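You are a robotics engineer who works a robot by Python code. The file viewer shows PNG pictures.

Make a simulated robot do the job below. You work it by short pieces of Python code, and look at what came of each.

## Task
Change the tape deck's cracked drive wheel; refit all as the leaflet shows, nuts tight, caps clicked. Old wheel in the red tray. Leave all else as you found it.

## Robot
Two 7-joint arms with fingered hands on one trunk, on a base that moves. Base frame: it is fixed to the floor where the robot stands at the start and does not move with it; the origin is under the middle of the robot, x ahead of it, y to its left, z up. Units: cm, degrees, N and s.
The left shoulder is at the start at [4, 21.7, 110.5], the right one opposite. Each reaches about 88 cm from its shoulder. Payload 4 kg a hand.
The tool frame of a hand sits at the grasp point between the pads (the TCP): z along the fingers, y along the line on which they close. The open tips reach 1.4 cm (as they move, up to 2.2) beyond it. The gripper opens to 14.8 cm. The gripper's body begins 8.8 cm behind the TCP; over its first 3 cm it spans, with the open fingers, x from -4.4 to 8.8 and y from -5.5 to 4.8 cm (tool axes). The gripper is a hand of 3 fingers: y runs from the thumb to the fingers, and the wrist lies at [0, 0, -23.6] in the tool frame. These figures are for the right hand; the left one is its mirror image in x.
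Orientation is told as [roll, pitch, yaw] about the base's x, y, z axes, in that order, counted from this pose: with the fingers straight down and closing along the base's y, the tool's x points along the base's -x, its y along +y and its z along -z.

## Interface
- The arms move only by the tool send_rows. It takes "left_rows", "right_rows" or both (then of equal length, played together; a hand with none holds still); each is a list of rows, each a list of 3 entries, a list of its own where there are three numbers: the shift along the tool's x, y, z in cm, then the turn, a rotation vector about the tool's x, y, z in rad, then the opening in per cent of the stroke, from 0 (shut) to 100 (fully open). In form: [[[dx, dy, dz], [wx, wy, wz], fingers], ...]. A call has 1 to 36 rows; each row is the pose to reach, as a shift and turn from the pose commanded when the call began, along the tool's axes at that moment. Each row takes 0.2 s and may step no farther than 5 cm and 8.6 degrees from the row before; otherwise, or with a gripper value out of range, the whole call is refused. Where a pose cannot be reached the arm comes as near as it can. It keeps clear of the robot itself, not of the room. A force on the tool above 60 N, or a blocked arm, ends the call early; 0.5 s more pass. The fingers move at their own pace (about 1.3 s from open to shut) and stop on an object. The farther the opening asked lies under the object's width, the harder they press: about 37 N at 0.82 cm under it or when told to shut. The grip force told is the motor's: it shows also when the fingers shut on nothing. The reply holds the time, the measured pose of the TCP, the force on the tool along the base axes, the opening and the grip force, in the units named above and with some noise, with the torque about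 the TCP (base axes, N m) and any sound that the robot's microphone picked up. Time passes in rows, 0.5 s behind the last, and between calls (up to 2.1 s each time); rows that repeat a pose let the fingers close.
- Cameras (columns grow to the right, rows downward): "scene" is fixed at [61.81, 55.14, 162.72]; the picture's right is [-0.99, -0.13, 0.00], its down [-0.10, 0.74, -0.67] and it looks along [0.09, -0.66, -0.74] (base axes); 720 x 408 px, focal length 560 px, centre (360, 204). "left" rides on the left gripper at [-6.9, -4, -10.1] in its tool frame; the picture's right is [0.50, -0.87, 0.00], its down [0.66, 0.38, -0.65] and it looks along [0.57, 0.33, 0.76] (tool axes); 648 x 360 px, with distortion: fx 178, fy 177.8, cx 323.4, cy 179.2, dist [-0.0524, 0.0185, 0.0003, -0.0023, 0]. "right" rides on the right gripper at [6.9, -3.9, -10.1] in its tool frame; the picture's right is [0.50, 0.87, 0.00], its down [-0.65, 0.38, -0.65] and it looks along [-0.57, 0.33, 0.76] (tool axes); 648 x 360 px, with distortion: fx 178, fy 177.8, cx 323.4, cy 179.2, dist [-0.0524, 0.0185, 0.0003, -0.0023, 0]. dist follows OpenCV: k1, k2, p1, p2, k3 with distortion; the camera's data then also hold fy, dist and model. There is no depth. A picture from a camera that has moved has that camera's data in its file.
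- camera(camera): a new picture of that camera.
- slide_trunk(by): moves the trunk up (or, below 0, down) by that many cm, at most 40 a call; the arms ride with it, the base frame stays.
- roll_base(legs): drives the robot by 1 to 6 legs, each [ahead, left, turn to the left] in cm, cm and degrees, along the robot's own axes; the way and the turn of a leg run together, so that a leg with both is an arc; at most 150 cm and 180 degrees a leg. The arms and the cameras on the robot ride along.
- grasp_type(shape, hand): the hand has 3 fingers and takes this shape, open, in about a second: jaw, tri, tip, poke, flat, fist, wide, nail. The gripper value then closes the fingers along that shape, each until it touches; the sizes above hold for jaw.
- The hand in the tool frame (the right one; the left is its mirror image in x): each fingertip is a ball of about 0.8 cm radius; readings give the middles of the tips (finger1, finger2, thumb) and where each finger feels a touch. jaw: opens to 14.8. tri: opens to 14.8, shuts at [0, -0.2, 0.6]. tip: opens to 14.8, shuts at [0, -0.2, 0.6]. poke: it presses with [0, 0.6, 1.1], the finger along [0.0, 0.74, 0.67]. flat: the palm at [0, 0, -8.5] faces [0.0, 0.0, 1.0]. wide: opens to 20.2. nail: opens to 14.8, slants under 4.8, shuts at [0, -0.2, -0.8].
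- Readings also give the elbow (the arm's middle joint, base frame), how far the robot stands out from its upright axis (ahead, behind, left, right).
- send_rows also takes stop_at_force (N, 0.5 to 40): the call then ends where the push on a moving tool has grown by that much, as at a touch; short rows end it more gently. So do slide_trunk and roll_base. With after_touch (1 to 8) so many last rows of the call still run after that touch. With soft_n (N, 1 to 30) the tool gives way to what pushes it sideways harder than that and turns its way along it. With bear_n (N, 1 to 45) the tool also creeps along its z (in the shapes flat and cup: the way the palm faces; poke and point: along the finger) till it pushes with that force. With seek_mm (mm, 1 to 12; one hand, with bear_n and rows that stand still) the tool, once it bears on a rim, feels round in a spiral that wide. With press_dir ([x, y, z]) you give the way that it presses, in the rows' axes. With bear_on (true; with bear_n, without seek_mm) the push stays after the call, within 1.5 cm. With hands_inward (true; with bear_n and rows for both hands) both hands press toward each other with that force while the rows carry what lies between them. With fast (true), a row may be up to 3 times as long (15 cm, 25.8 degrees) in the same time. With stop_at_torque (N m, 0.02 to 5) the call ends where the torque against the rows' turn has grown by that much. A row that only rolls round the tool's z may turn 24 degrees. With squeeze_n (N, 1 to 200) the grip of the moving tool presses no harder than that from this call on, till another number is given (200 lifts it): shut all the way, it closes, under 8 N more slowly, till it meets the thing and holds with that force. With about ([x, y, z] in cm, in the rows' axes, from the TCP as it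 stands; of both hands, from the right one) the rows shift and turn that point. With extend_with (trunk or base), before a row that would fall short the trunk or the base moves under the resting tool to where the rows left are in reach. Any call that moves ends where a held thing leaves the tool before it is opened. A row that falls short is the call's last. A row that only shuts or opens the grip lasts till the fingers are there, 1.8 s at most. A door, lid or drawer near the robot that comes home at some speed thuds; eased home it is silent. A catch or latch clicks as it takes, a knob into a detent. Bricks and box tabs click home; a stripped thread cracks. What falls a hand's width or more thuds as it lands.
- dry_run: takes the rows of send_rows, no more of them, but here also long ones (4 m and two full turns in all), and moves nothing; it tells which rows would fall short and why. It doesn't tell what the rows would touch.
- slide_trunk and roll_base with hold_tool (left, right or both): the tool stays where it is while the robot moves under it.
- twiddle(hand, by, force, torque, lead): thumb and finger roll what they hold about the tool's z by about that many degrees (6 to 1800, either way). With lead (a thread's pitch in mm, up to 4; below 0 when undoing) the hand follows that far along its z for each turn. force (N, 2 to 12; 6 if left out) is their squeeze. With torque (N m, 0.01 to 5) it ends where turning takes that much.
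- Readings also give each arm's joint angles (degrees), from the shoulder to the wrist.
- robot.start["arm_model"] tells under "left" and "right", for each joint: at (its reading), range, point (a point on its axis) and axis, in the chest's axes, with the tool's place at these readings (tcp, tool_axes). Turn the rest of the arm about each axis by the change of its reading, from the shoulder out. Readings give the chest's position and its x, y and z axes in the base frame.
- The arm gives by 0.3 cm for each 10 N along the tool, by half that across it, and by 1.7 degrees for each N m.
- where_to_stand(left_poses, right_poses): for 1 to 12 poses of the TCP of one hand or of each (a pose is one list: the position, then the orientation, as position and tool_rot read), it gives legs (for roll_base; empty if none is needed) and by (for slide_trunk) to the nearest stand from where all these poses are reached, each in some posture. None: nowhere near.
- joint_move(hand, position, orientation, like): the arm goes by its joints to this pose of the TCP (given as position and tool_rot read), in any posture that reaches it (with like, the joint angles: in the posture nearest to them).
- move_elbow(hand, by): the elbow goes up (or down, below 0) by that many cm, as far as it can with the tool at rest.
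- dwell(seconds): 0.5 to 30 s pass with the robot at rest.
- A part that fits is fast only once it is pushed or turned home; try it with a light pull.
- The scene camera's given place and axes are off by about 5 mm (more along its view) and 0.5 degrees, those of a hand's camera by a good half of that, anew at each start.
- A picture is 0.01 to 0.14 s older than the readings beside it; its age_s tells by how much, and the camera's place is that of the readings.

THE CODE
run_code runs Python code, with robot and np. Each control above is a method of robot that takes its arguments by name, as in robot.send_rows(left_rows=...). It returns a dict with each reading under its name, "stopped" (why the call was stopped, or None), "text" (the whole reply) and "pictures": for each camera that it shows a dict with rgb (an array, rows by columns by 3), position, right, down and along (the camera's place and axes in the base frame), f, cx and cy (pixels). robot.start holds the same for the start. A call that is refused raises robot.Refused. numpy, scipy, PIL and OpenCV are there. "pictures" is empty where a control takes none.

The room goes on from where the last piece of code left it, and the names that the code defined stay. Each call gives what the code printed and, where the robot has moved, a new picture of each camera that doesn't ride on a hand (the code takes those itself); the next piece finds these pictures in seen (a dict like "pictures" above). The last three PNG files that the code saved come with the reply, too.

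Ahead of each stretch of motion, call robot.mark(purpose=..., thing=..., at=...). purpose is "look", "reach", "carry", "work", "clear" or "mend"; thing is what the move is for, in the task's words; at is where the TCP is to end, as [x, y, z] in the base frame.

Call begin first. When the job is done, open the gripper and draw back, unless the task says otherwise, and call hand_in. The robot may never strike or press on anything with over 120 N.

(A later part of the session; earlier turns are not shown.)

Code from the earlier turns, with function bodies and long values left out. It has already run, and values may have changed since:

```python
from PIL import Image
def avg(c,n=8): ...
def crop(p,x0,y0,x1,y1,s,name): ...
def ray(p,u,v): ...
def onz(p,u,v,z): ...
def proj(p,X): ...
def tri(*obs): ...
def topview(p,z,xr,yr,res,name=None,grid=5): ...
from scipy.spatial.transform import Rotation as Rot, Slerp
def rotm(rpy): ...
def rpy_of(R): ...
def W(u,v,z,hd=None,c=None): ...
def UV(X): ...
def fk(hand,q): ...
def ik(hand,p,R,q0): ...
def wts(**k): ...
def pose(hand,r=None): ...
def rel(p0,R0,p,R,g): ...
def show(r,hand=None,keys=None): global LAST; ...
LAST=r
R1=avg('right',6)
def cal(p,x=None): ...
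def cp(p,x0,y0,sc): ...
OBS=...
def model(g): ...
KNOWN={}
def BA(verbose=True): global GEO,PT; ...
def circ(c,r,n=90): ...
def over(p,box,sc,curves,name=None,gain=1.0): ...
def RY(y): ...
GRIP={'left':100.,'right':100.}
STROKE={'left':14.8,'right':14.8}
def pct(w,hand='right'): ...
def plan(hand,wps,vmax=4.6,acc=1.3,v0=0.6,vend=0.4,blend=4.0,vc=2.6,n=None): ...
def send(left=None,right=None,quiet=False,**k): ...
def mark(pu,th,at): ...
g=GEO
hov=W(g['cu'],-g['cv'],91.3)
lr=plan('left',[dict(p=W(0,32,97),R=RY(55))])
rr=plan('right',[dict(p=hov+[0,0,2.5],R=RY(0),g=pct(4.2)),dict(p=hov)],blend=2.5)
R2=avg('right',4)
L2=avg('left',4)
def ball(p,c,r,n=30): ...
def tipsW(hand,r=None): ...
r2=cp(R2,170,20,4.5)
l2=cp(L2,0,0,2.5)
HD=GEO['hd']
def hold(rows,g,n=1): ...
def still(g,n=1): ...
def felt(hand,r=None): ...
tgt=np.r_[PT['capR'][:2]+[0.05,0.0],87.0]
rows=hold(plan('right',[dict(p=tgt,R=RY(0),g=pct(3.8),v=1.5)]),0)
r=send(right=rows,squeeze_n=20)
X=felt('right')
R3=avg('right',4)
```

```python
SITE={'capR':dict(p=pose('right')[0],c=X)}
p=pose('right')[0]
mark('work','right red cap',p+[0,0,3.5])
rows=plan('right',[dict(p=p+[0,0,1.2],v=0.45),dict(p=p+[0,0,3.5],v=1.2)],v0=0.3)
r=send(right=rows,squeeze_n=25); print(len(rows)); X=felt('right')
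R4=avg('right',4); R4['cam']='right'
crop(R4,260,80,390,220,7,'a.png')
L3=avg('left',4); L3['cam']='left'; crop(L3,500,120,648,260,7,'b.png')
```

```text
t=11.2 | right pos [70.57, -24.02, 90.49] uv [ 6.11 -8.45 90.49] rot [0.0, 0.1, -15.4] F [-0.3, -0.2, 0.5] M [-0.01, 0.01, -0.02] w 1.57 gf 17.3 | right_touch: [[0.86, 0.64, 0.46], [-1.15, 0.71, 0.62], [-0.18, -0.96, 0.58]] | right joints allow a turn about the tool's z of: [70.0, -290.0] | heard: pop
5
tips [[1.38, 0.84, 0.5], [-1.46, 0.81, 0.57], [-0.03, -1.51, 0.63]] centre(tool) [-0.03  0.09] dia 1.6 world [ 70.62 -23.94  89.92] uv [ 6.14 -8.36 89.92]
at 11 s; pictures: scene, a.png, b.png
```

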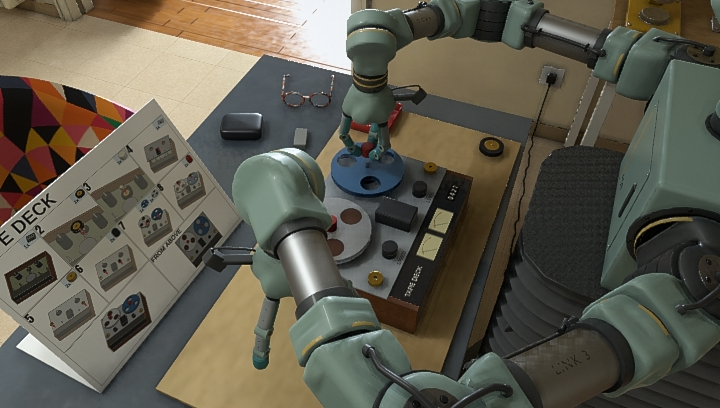

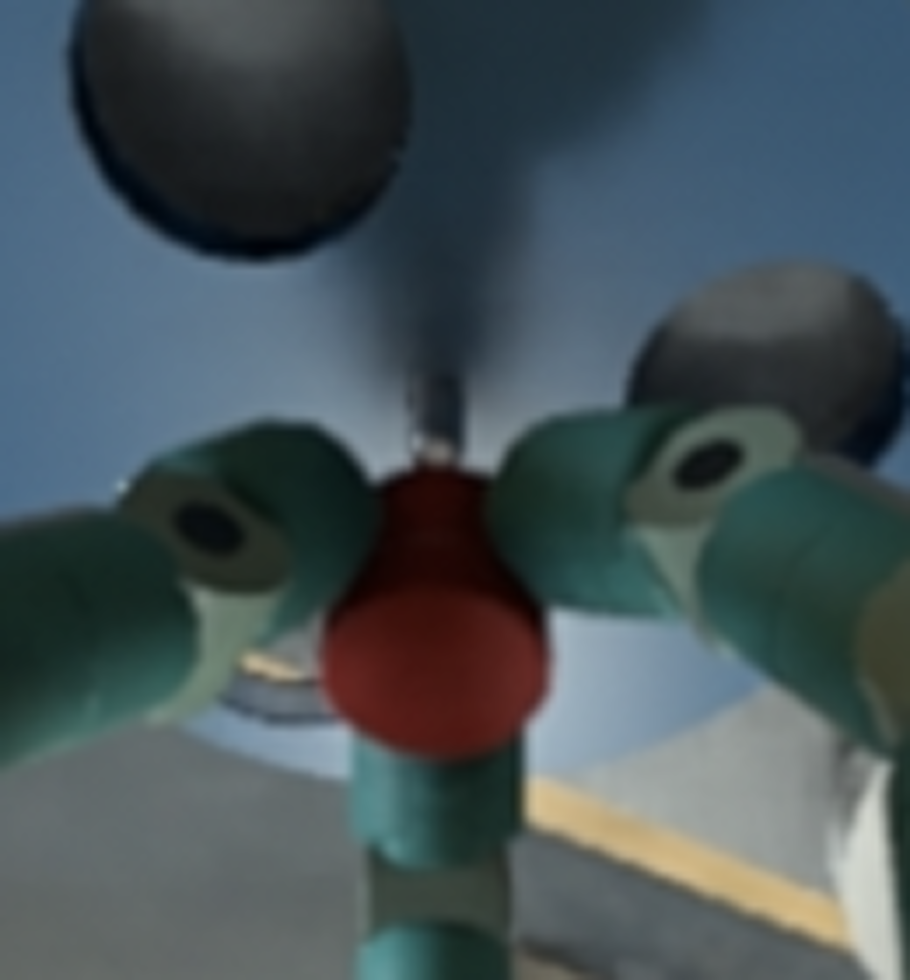

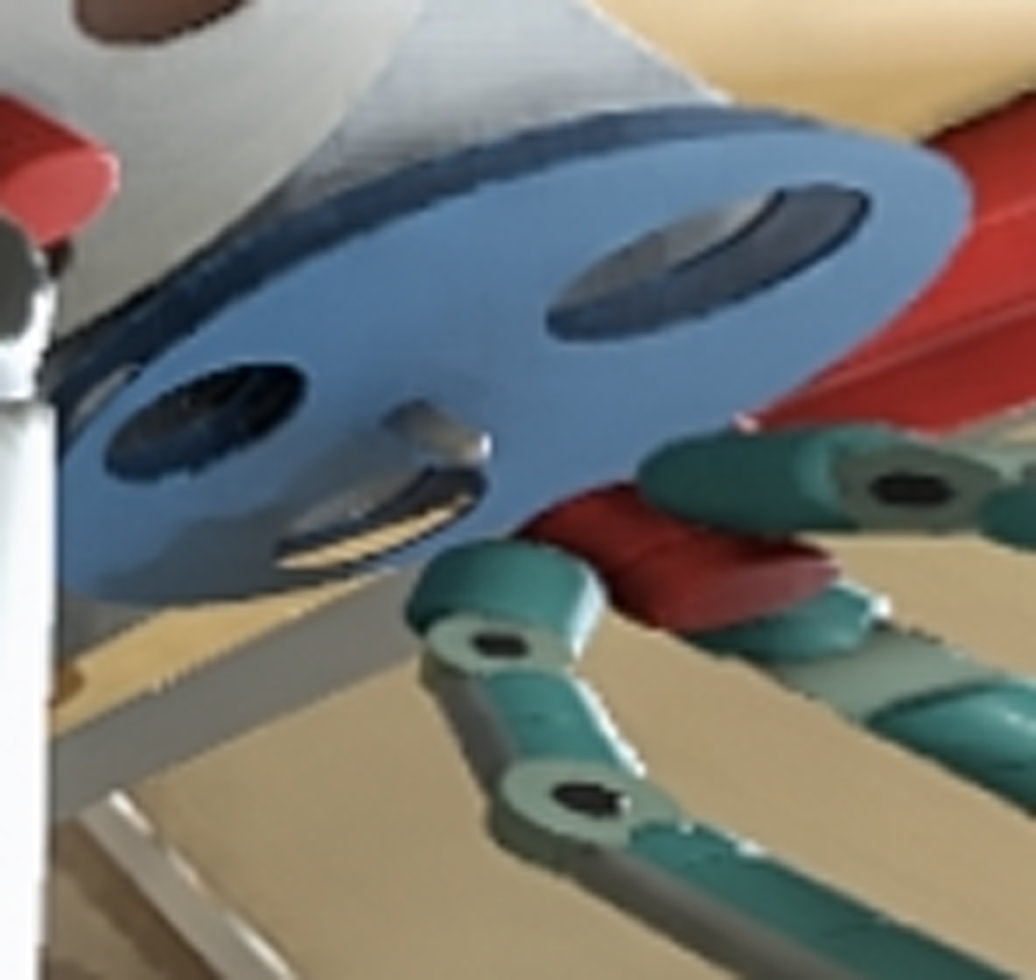

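```python
OBS['capR']+=[cp(R3,260,100,8)(500,603)]
KNOWN['capR']=(np.array([70.43,-24.16]),0.05)
BA(); HD=GEO['hd']; C0=np.array([GEO['cx'],GEO['cy']])
SPOT={'capR':(5,-24.5),'capL':(2,-31.5),'knobR':(-2,-24.5),'knobL':(-5,-31.5),'nutR':(-9,-24.5),'nutL':(-16,-24.5),'wcap':(-1.5,-37.5)}
def lin(hand,d,step,g=None):
    p0,R0_=pose(hand); d=np.array(d,float); n=max(1,int(np.ceil(np.linalg.norm(d)/step-1e-6)))
    return [rel(p0,R0_,p0+d*(i+1)/n,R0_,GRIP[hand] if g is None else g) for i in range(n)]
t=W(*SPOT['capR'],76.1)
mark('carry','right red cap',t)
r=send(right=plan('right',[dict(p=W(*SPOT['capR'],90.5),R=RY(0),b=7),dict(p=t+[0,0,0.7])]))
r=send(right=lin('right',[0,0,-1.3],0.13),stop_at_force=2.0); felt('right');
```

```text
{'scene': [-0.1, 0.44, -0.23, 0.23, 0.2, -0.2], 'left': [-0.17, 0.14, 0.27, -0.06, -0.35, -0.08], 'right': [0.15, 0.0, -0.17, 0.04, -0.28, 0.22]}
{'cx': (66.9, 0.05), 'cy': (-14.26, 0.05), 'hd': (-15.57, 0.07), 'zb': (74.25, 0.2), 'zt': (82.67, 0.19), 'zf': (82.4, 0.19), 'hw': (16.92, 0.03), 'hl': (13.49, 0.03), 'pf': (-7.98, 0.05), 'nu': (-5.01, 0.04), 'nv': (14.64, 0.04), 'nz': (84.17, 0.19), 'kv': (8.04, 0.04), 'kz': (84.99, 0.19), 'cu': (6.1, 0.05), 'cv': (8.56, 0.04), 'cz': (87.42, 0.19), 'b0': (0.03, 0.04), 'b1': (-6.61, 0.05), 'bv': (2.17, 0.03), 'bz': (85.46, 0.19)}
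big [('nutL', 'left', array([-0.1,  1.7])), ('capR', 'right', array([-0.2,  1.3])), ('capL', 'left', array([0.5, 0.9])), ('FLtop', 'left', array([-2.1, -0.9])), ('FLbot', 'scene', array([0.2, 1.5])), ('FLbot', 'left', array([-0.4, -1.3])), ('FRbot', 'right', array([ 0.2, -1. ])), ('FRbot', 'right', array([-0.6, -1.3])), ('bFL', 'right', array([-0.6,  1.1])), ('bFL', 'left', array([-0.1,  1.4]))] rms 0.9576197434370856
t=14.8 | right pos [65.04, -39.29, 76.77] uv [  4.93 -24.61  76.77] rot [-0.2, -0.1, -15.8] F [-1.2, -1.1, 0.9] M [0.01, 0.01, -0.01] w 1.59 gf 17.3 | right_touch: [[0.79, 0.56, 0.54], [-1.17, 0.71, 0.49], [-0.25, -0.95, 0.65]] | right joints allow a turn about the tool's z of: [80.0, -290.0]
t=17.6 | STOPPED: stopped in row 10 (right hand): the force on the tool changed by as much as was asked; the commanded pose now lies on the row's line, as far along as the tool got | right pos [64.99, -39.24, 75.72] uv [  4.87 -24.57  75.72] rot [-0.2, -0.1, -15.8] F [-0.2, 0.6, 0.4] M [-0.06, 0.01, 0.01] w 1.6 gf 19.8 | right_touch: [[0.96, 0.51, 0.48], [-1.01, 0.7, 0.64], [-0.11, -1.03, 0.62]] | right joints allow a turn about the tool's z of: [80.0, -290.0] | stopped in row 10 (right hand): the force on the tool changed by as much as was asked; the commanded pose now lies on the row's line, as far along as the tool got
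tips [[1.5, 0.82, 0.46], [-1.47, 0.93, 0.55], [-0.03, -1.51, 0.63]] centre(tool) [-0.01  0.15] dia 1.71 world [ 65.04 -39.11  75.17] uv [  4.88 -24.43  75.17]
at 18 s; pictures: scene
```

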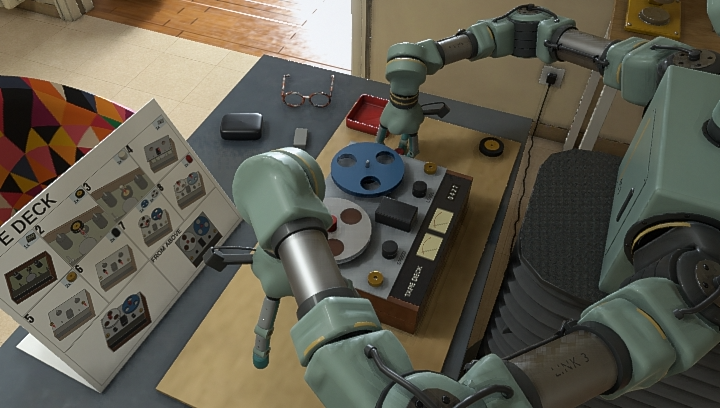

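```python
def pic(c,n=4):
    p=avg(c,n); p['cam']=c; return p
R5=pic('right')
over(R5,(200,60,450,260),5.5,[ball(R5,t,.8) for t in tipsW('right')],'a.png',1.5)
crop(pic('scene',2),360,70,450,170,9,'b.png')
```

```text
at 18 s; pictures: a.png, b.png
```

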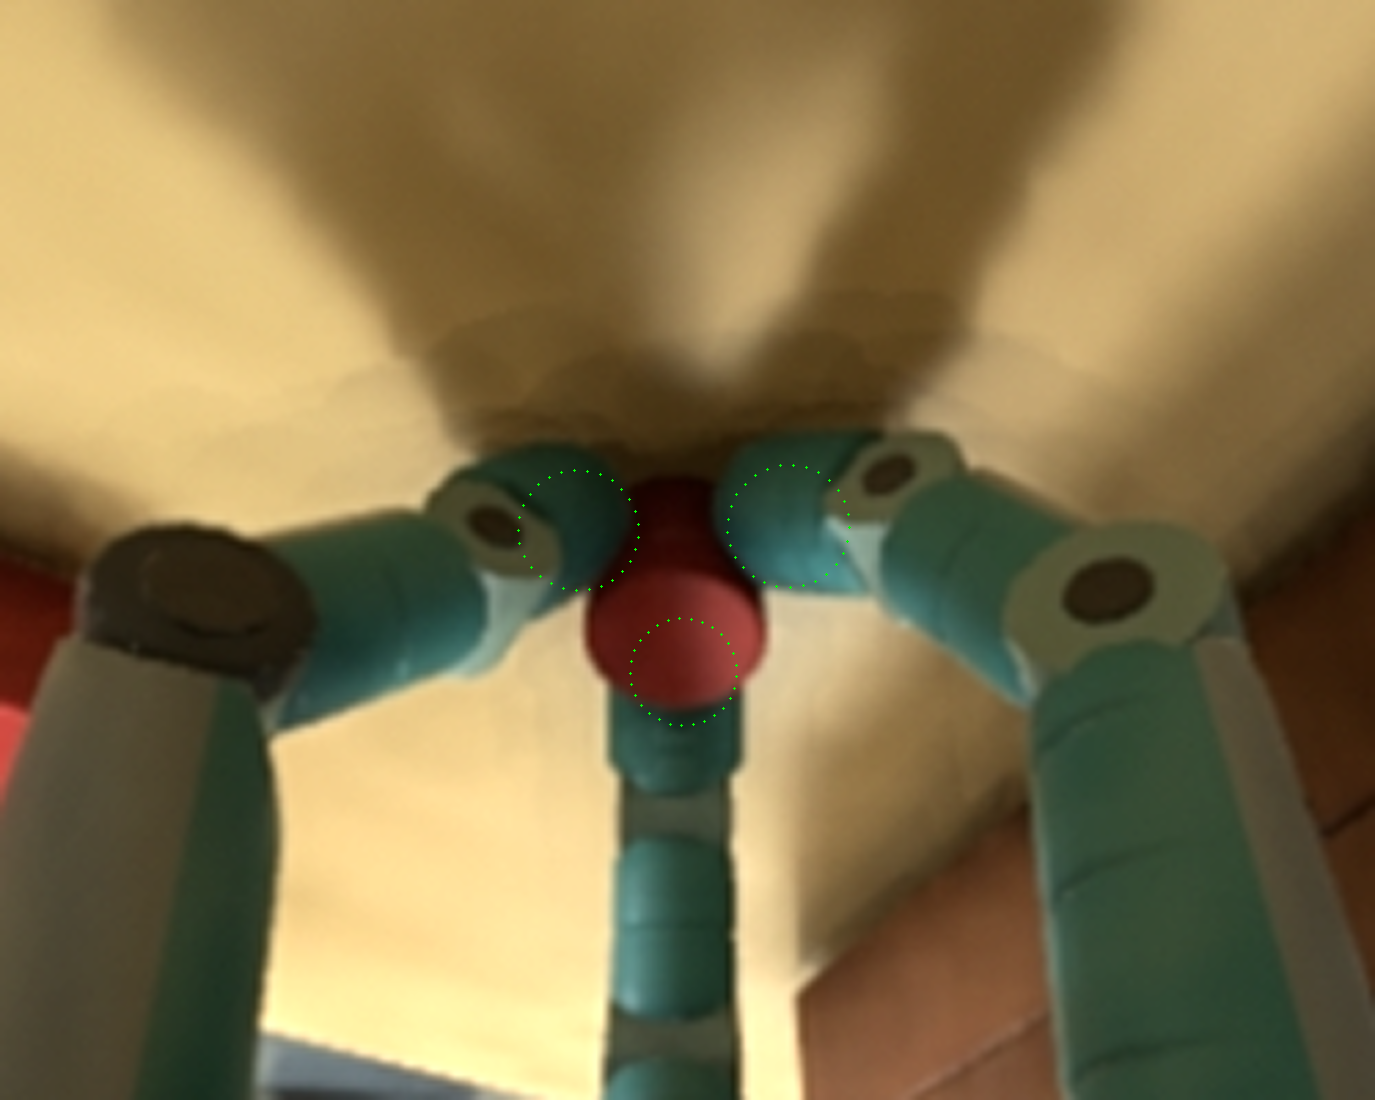

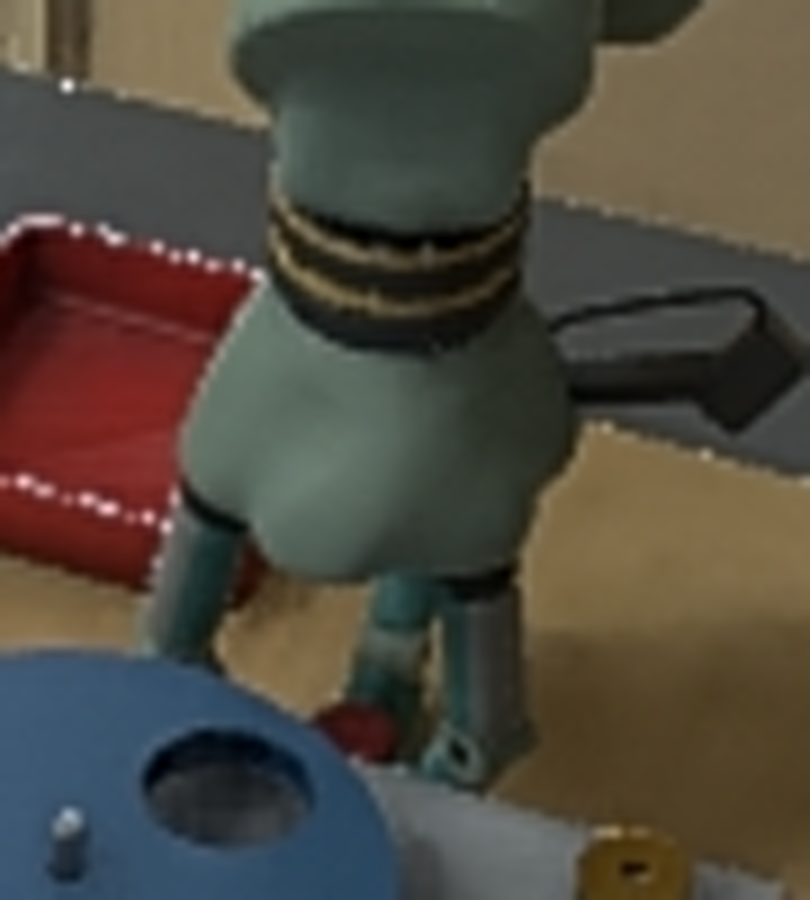

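```python
PUT={'capR':dict(p=pose('right')[0],c=felt('right'))}
def release(hand,w):
    return still(pct(w,hand))
def then(hand,pre,wps,**k):
    old=GRIP[hand]; GRIP[hand]=pre[-1][2]; rows=plan(hand,wps,**k); GRIP[hand]=old; return pre+rows
p=pose('right')[0]
mark('clear','right red cap',p+[0,0,3])
r=send(right=release('right',3.8))
tgt=np.r_[PT['capL'][:2],87.1]
mark('reach','left red cap',tgt)
rows=plan('right',[dict(p=np.r_[p[:2],92.5],b=7),dict(p=np.r_[tgt[:2],92.5],R=RY(0),b=3.5),dict(p=tgt+[0,0,2],b=0),dict(p=tgt,v=1.2)])
print(len(rows),robot.dry_run(right_rows=rows)['text'])
r=send(right=rows)
R6=pic('right')
over(R6,(200,20,450,260),5,[circ(PT['capL'],1.2,40),circ(PT['capL']-[0,0,2.2],7.3)],'a.png',1.2);
```

```text
tips [[1.5, 0.82, 0.46], [-1.47, 0.93, 0.55], [-0.03, -1.51, 0.63]] centre(tool) [-0.01  0.15] dia 1.71 world [ 65.04 -39.11  75.17] uv [  4.88 -24.43  75.17]
t=19.1 | right pos [65.02, -39.23, 75.75] uv [  4.89 -24.55  75.75] rot [-0.2, -0.1, -15.8] F [-0.1, 0.7, 1.0] M [-0.02, 0.0, 0.01] w 3.79 gf 0.1 | left_mean force: [-0.18, 0.04, -0.15] | right_mean force: [-0.16, 0.09, 0.56] | right_touch: [None, [-2.29, 1.32, 1.5], None] | right joints allow a turn about the tool's z of: [80.0, -290.0]
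18 every row is in reach
right fingertips at the last pose, as now bent (base frame): [[73.1, -5.8, 86.5], [77.7, -7.0, 86.5], [74.3, -10.3, 86.5]]
t=23.8 | right pos [75.02, -7.55, 87.14] uv [ 6.02  8.65 87.14] rot [0.2, -0.1, -15.4] F [0.2, 0.0, -0.6] M [0.04, -0.02, 0.0] w 3.67 gf 0.1 | right joints allow a turn about the tool's z of: [70.0, -300.0]
at 24 s; pictures: scene, a.png
```

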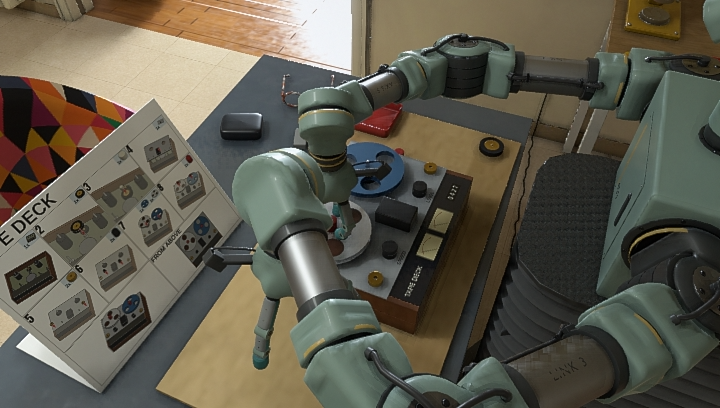

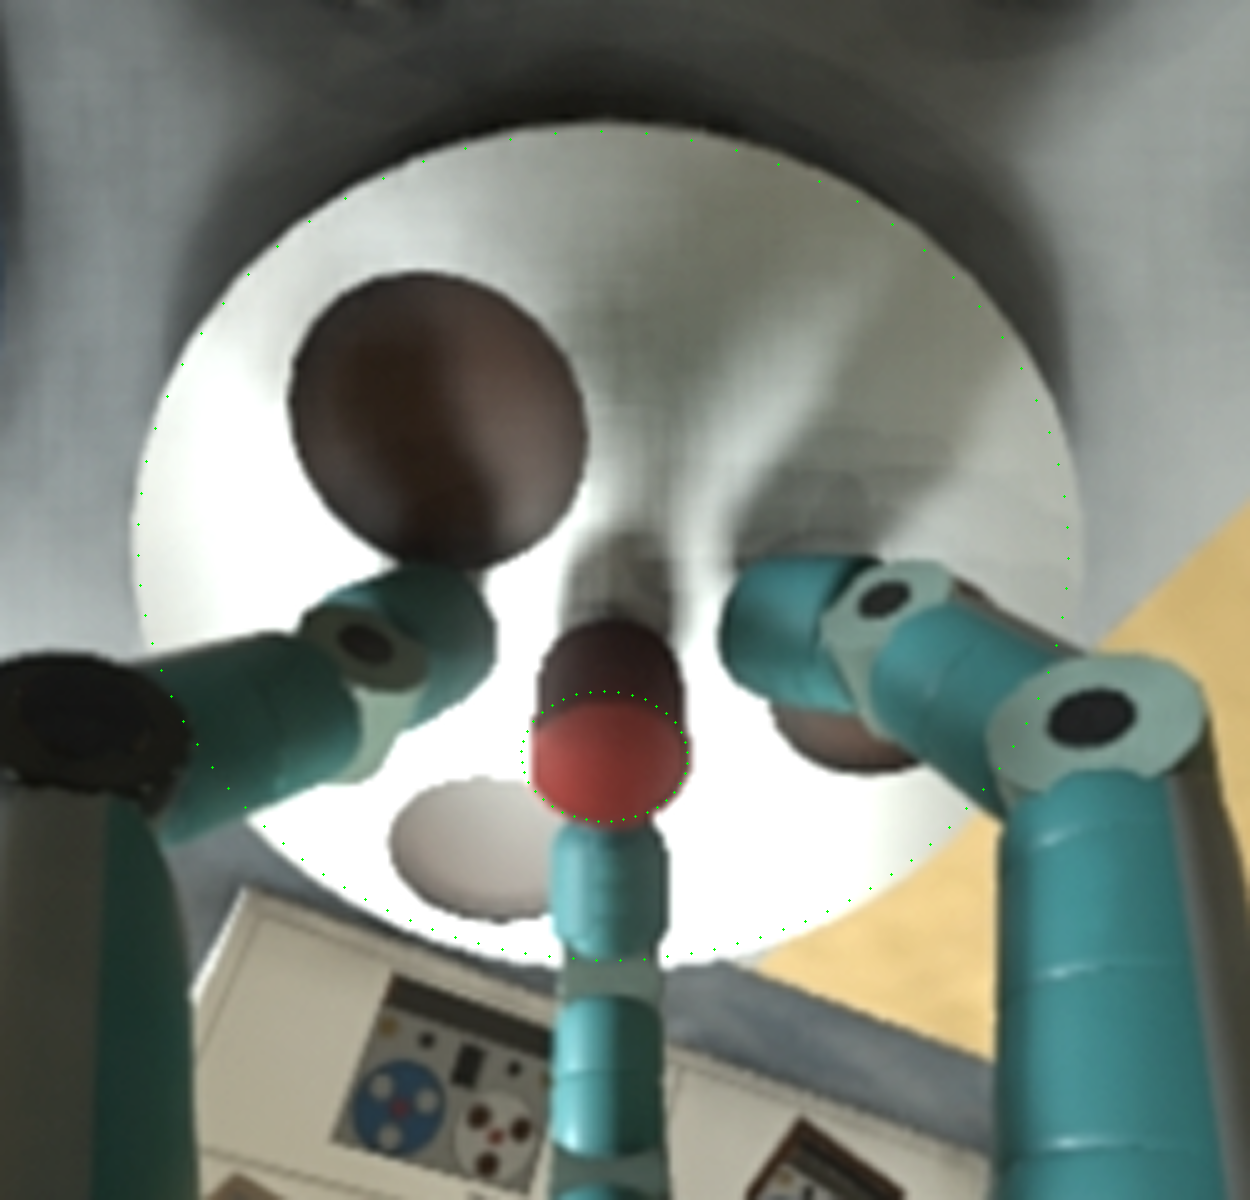

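```python
KNOWN['zb']=(74.25,0.05)
OBS['capL']+=[cp(R6,200,20,5)(611,763)]
mark('work','left red cap',pose('right')[0]+[0,0,3.5])
r=send(right=still(0),squeeze_n=20); X=felt('right'); SITE['capL']=dict(p=pose('right')[0],c=X)
R7=pic('right',2)
p=pose('right')[0]
r=send(right=plan('right',[dict(p=p+[0,0,1.2],v=0.45),dict(p=p+[0,0,3.3],v=1.2)],v0=0.3),squeeze_n=25); felt('right')
R8=pic('right',2)
a=over(R7,(260,100,390,220),6,[circ(PT['capL'],1.2,40)],gain=1.2); b=over(R8,(260,100,390,220),6,[],gain=1.2)
Image.fromarray(np.hstack([a,b])).save('a.png')
```

```text
t=25.8 | right pos [75.01, -7.69, 87.09] uv [ 6.05  8.51 87.09] rot [0.2, -0.1, -15.4] F [0.8, 1.8, -0.4] M [0.07, 0.0, -0.01] w 1.88 gf 13.9 | left_mean force: [-0.03, -0.08, 0.05] | right_mean force: [-0.22, 0.39, 0.15] | right_touch: [[0.95, 0.47, 0.5], [-1.11, 0.7, 0.59], [-0.18, -1.13, 0.52]] | right joints allow a turn about the tool's z of: [70.0, -290.0]
tips [[1.36, 0.7, 0.58], [-1.49, 0.86, 0.58], [-0.05, -1.61, 0.55]] centre(tool) [-0.11  0.01] dia 1.64 world [75.12 -7.71 86.52] uv [ 6.16  8.52 86.52]
t=28.0 | right pos [74.87, -7.68, 90.32] uv [ 5.91  8.48 90.32] rot [0.2, -0.1, -15.4] F [-0.4, -0.2, -0.2] M [0.01, 0.0, 0.01] w 1.93 gf 16.7 | right_touch: [[0.88, 0.56, 0.53], [-1.05, 0.59, 0.52], [-0.23, -1.18, 0.52]] | right joints allow a turn about the tool's z of: [70.0, -290.0] | heard: pop
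tips [[1.33, 0.71, 0.57], [-1.5, 0.79, 0.56], [-0.05, -1.61, 0.55]] centre(tool) [-0.11 -0.01] dia 1.61 world [74.97 -7.71 89.76] uv [ 6.02  8.48 89.76]
at 28 s; pictures: scene, a.png
```

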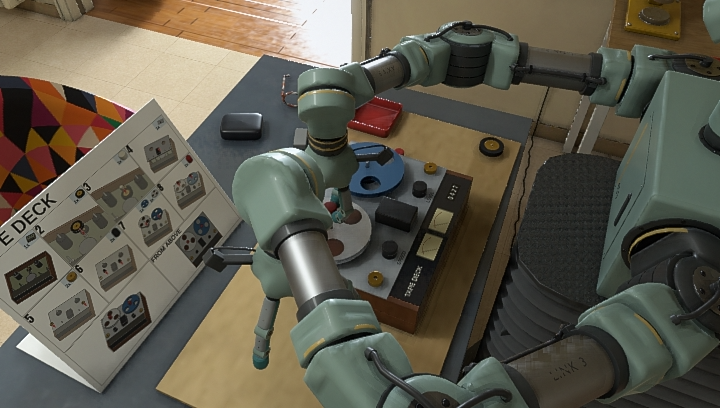

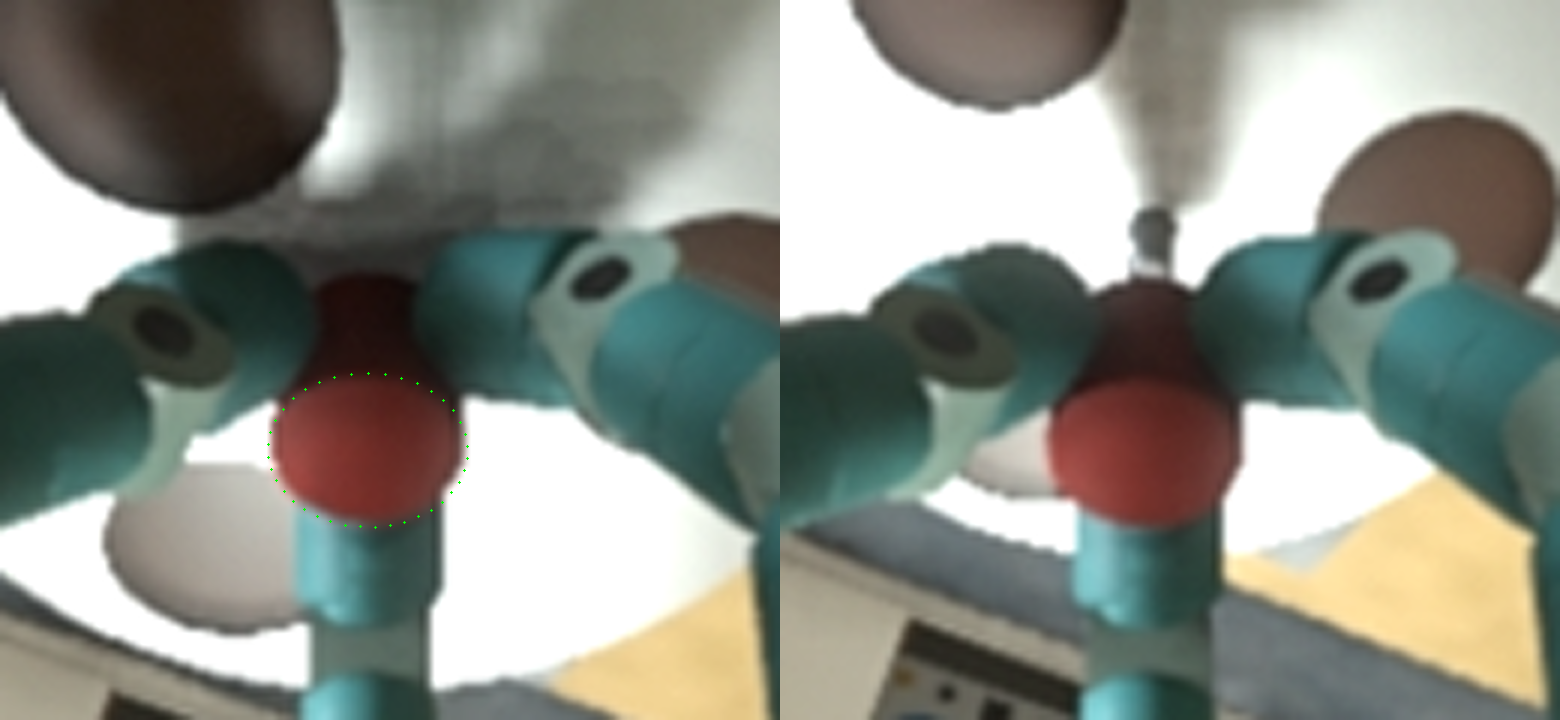

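```python
KNOWN['capL']=(np.array([75.1,-7.7]),0.05)
BA(False); HD=GEO['hd']; C0=np.array([GEO['cx'],GEO['cy']]); g=GEO
t=W(*SPOT['capL'],75.85)
mark('carry','left red cap',t)
rr=plan('right',[dict(p=W(*SPOT['capL'],90.5),R=RY(0),b=8),dict(p=t+[0,0,0.6],b=0),dict(p=t,v=0.3)],vend=0.2)
lr=plan('left',[dict(p=W(g['cu'],g['cv'],90),R=RY(55))],vmax=3)
lr=[[[0,0,0],[0,0,0],100.]]*(len(rr)-len(lr)-3)+lr
print(len(rr),len(lr),robot.dry_run(left_rows=lr+[lr[-1]]*3,right_rows=rr)['text'])
r=send(left=lr,right=rr)
PUT['capL']=dict(p=pose('right')[0],c=felt('right'))
L4=pic('left')
cs=[circ(W(g['cu'],sg*g['cv'],z),7.3,60) for sg in (1,-1) for z in (85.4,84.2)]
over(L4,(120,0,648,300),3,cs,'a.png'); over(L2,(430,60,648,230),7,cs,'b.png'); over(R1,(320,200,430,270),12,cs,'c.png',1.3);
```

```text
19 16 every row is in reach
left fingertips at the last pose, as now bent (base frame): [[77.9, 0.1, 89.4], [66.9, -8.9, 89.4], [80.2, -14.0, 89.4]]
right fingertips at the last pose, as now bent (base frame): [[59.4, -44.1, 75.5], [62.1, -44.8, 75.4], [60.1, -46.7, 75.5]]
t=32.9 | left pos [75.01, -7.69, 90.03] uv [ 6.03  8.52 90.03] rot [0.0, 0.1, 39.4] F [0.0, 0.0, 0.0] M [0.03, -0.02, -0.02] w 14.81 gf 0.0 | right pos [60.62, -45.21, 75.92] uv [  2.23 -31.48  75.92] rot [0.0, -0.1, -15.6] F [0.8, -0.9, 0.4] M [0.0, -0.03, -0.01] w 1.92 gf 17.4 | right_touch: [[0.78, 0.6, 0.51], [-1.06, 0.69, 0.52], [-0.22, -1.05, 0.52]] | left joints allow a turn about the tool's z of: [170.0, -200.0] | right joints allow a turn about the tool's z of: [90.0, -290.0]
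tips [[1.33, 0.71, 0.57], [-1.46, 0.91, 0.61], [-0.05, -1.61, 0.55]] centre(tool) [-0.12  0.  ] dia 1.63 world [ 60.74 -45.24  75.34] uv [  2.36 -31.48  75.34]
at 33 s; pictures: scene, a.png, b.png, c.png
```

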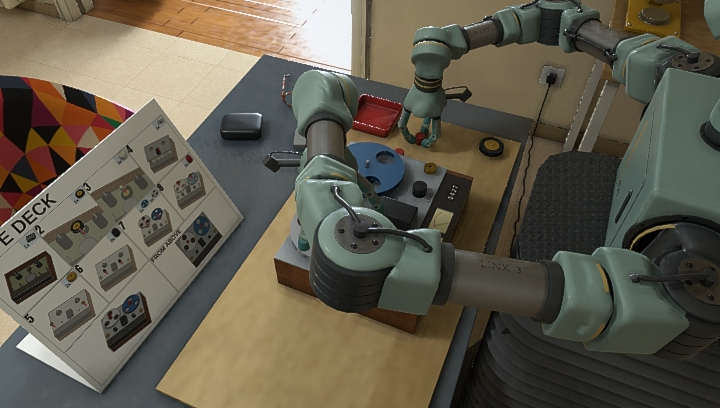

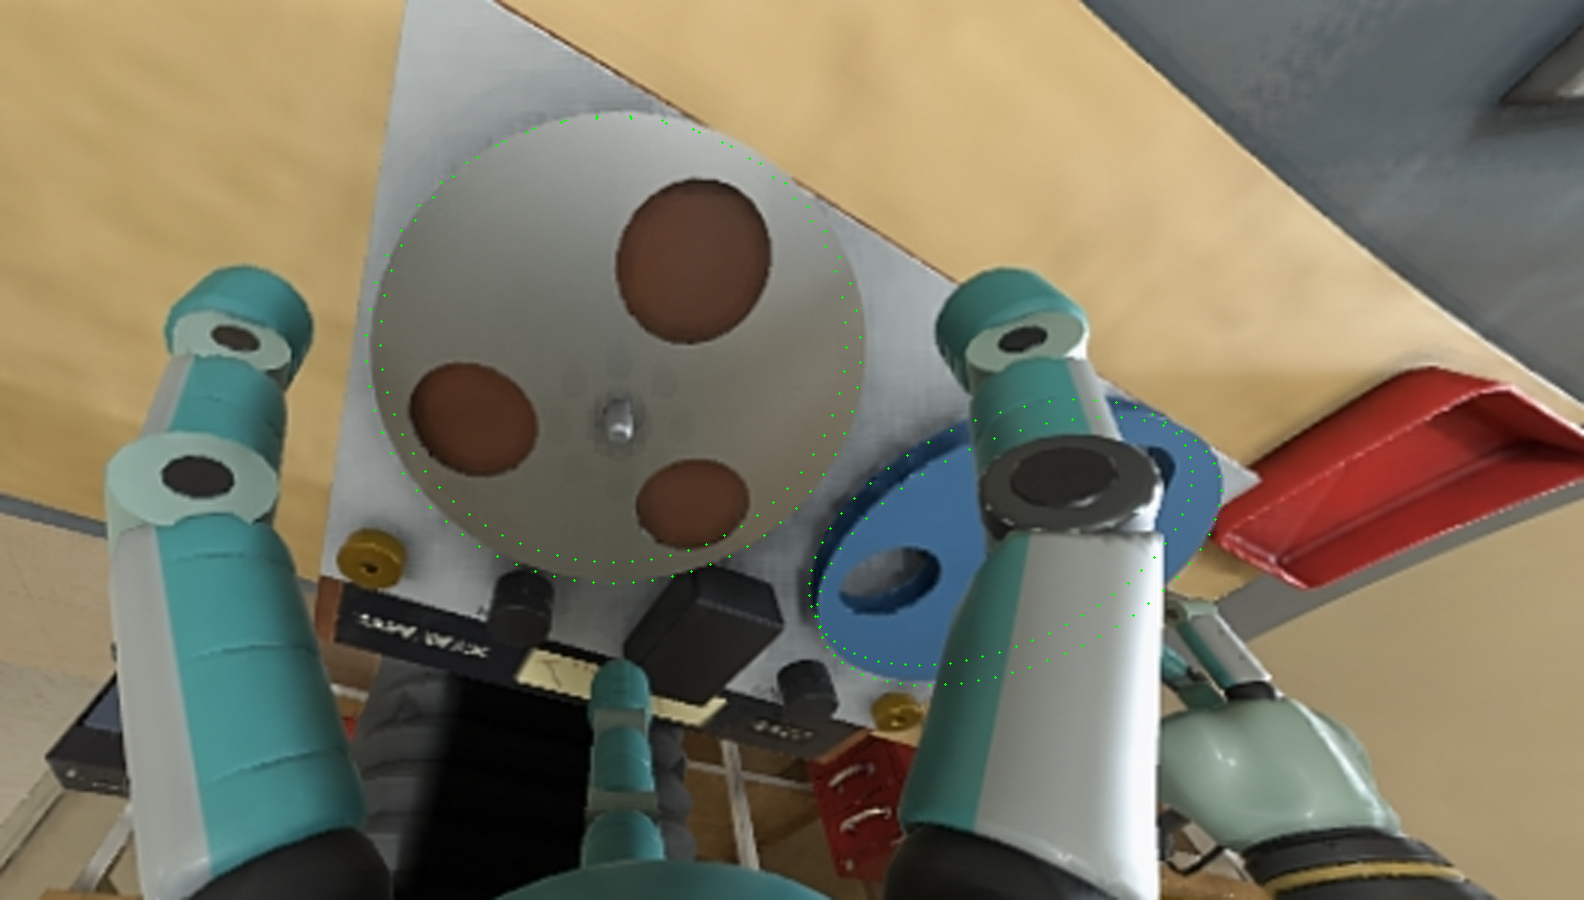

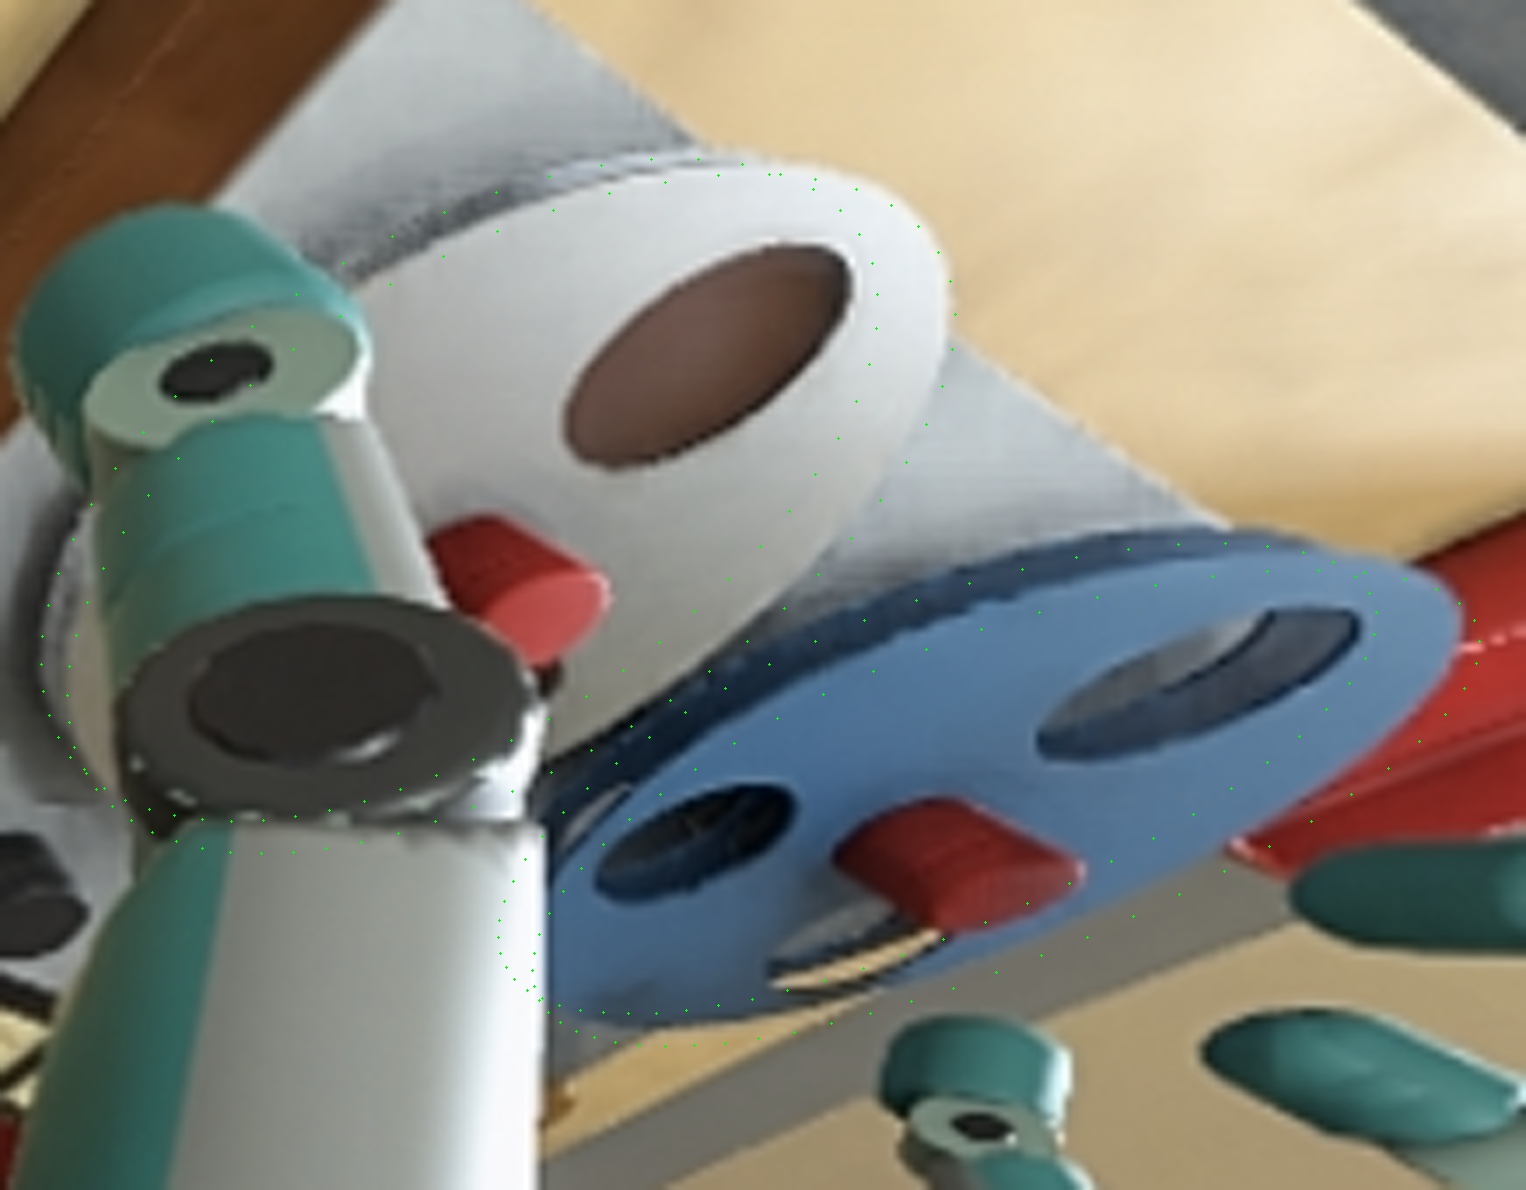

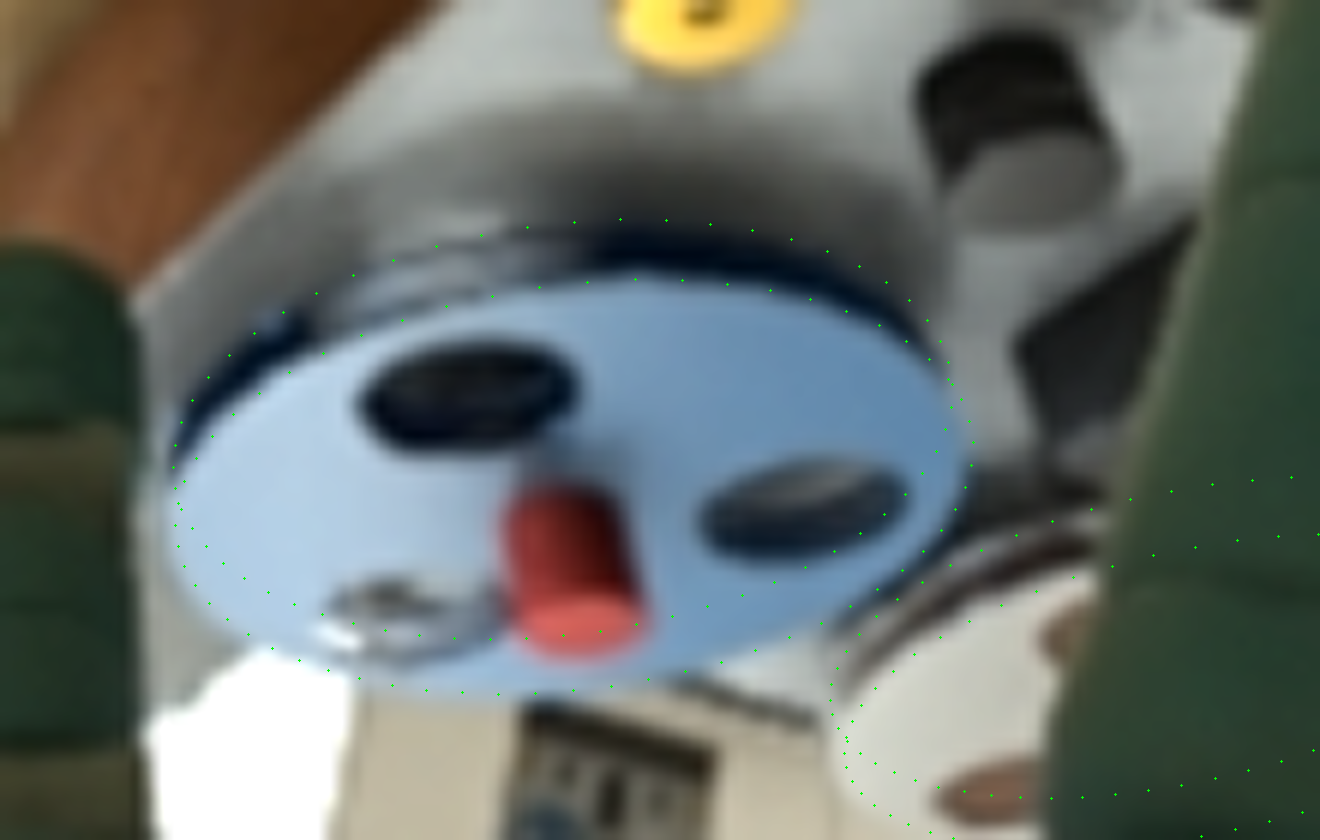

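```python
p=pose('right')[0]
mark('clear','left red cap',W(-1,-32,89))
r=send(right=then('right',release('right',3.8),[dict(p=p+[0,0,5]),dict(p=W(-1,-32,89))]))
mark('reach','silver reel',W(g['cu'],g['cv'],84))
r=robot.grasp_type(shape='wide',hand='left'); show(r,'left'); print(r['left_fingertips']); STROKE['left']=20.2
L5=pic('left'); R9=pic('right')
over(L5,(60,0,648,330),2.6,[ball(L5,t,.8) for t in tipsW('left')],'a.png'); over(R9,(200,0,600,360),3.5,[ball(R9,t,.8) for t in tipsW('left')],'b.png',1.3);
```

```text
t=35.6 | right pos [57.21, -44.75, 89.1] uv [ -1.18 -31.96  89.1 ] rot [0.0, -0.2, -15.6] F [-0.2, -0.4, -0.4] M [0.01, -0.02, 0.06] w 3.71 gf 0.0 | right joints allow a turn about the tool's z of: [90.0, -280.0]
t=36.5 | left pos [75.01, -7.71, 90.04] uv [ 6.03  8.5  90.04] rot [0.0, 0.1, 39.4] F [0.4, -0.1, 1.3] M [0.02, -0.02, -0.02] w 20.2 gf 0.1
[[-9.5, 5.53, -1.16], [9.49, 5.59, -1.08], [-0.01, -10.88, -1.3]]
at 37 s; pictures: scene, a.png, b.png
```

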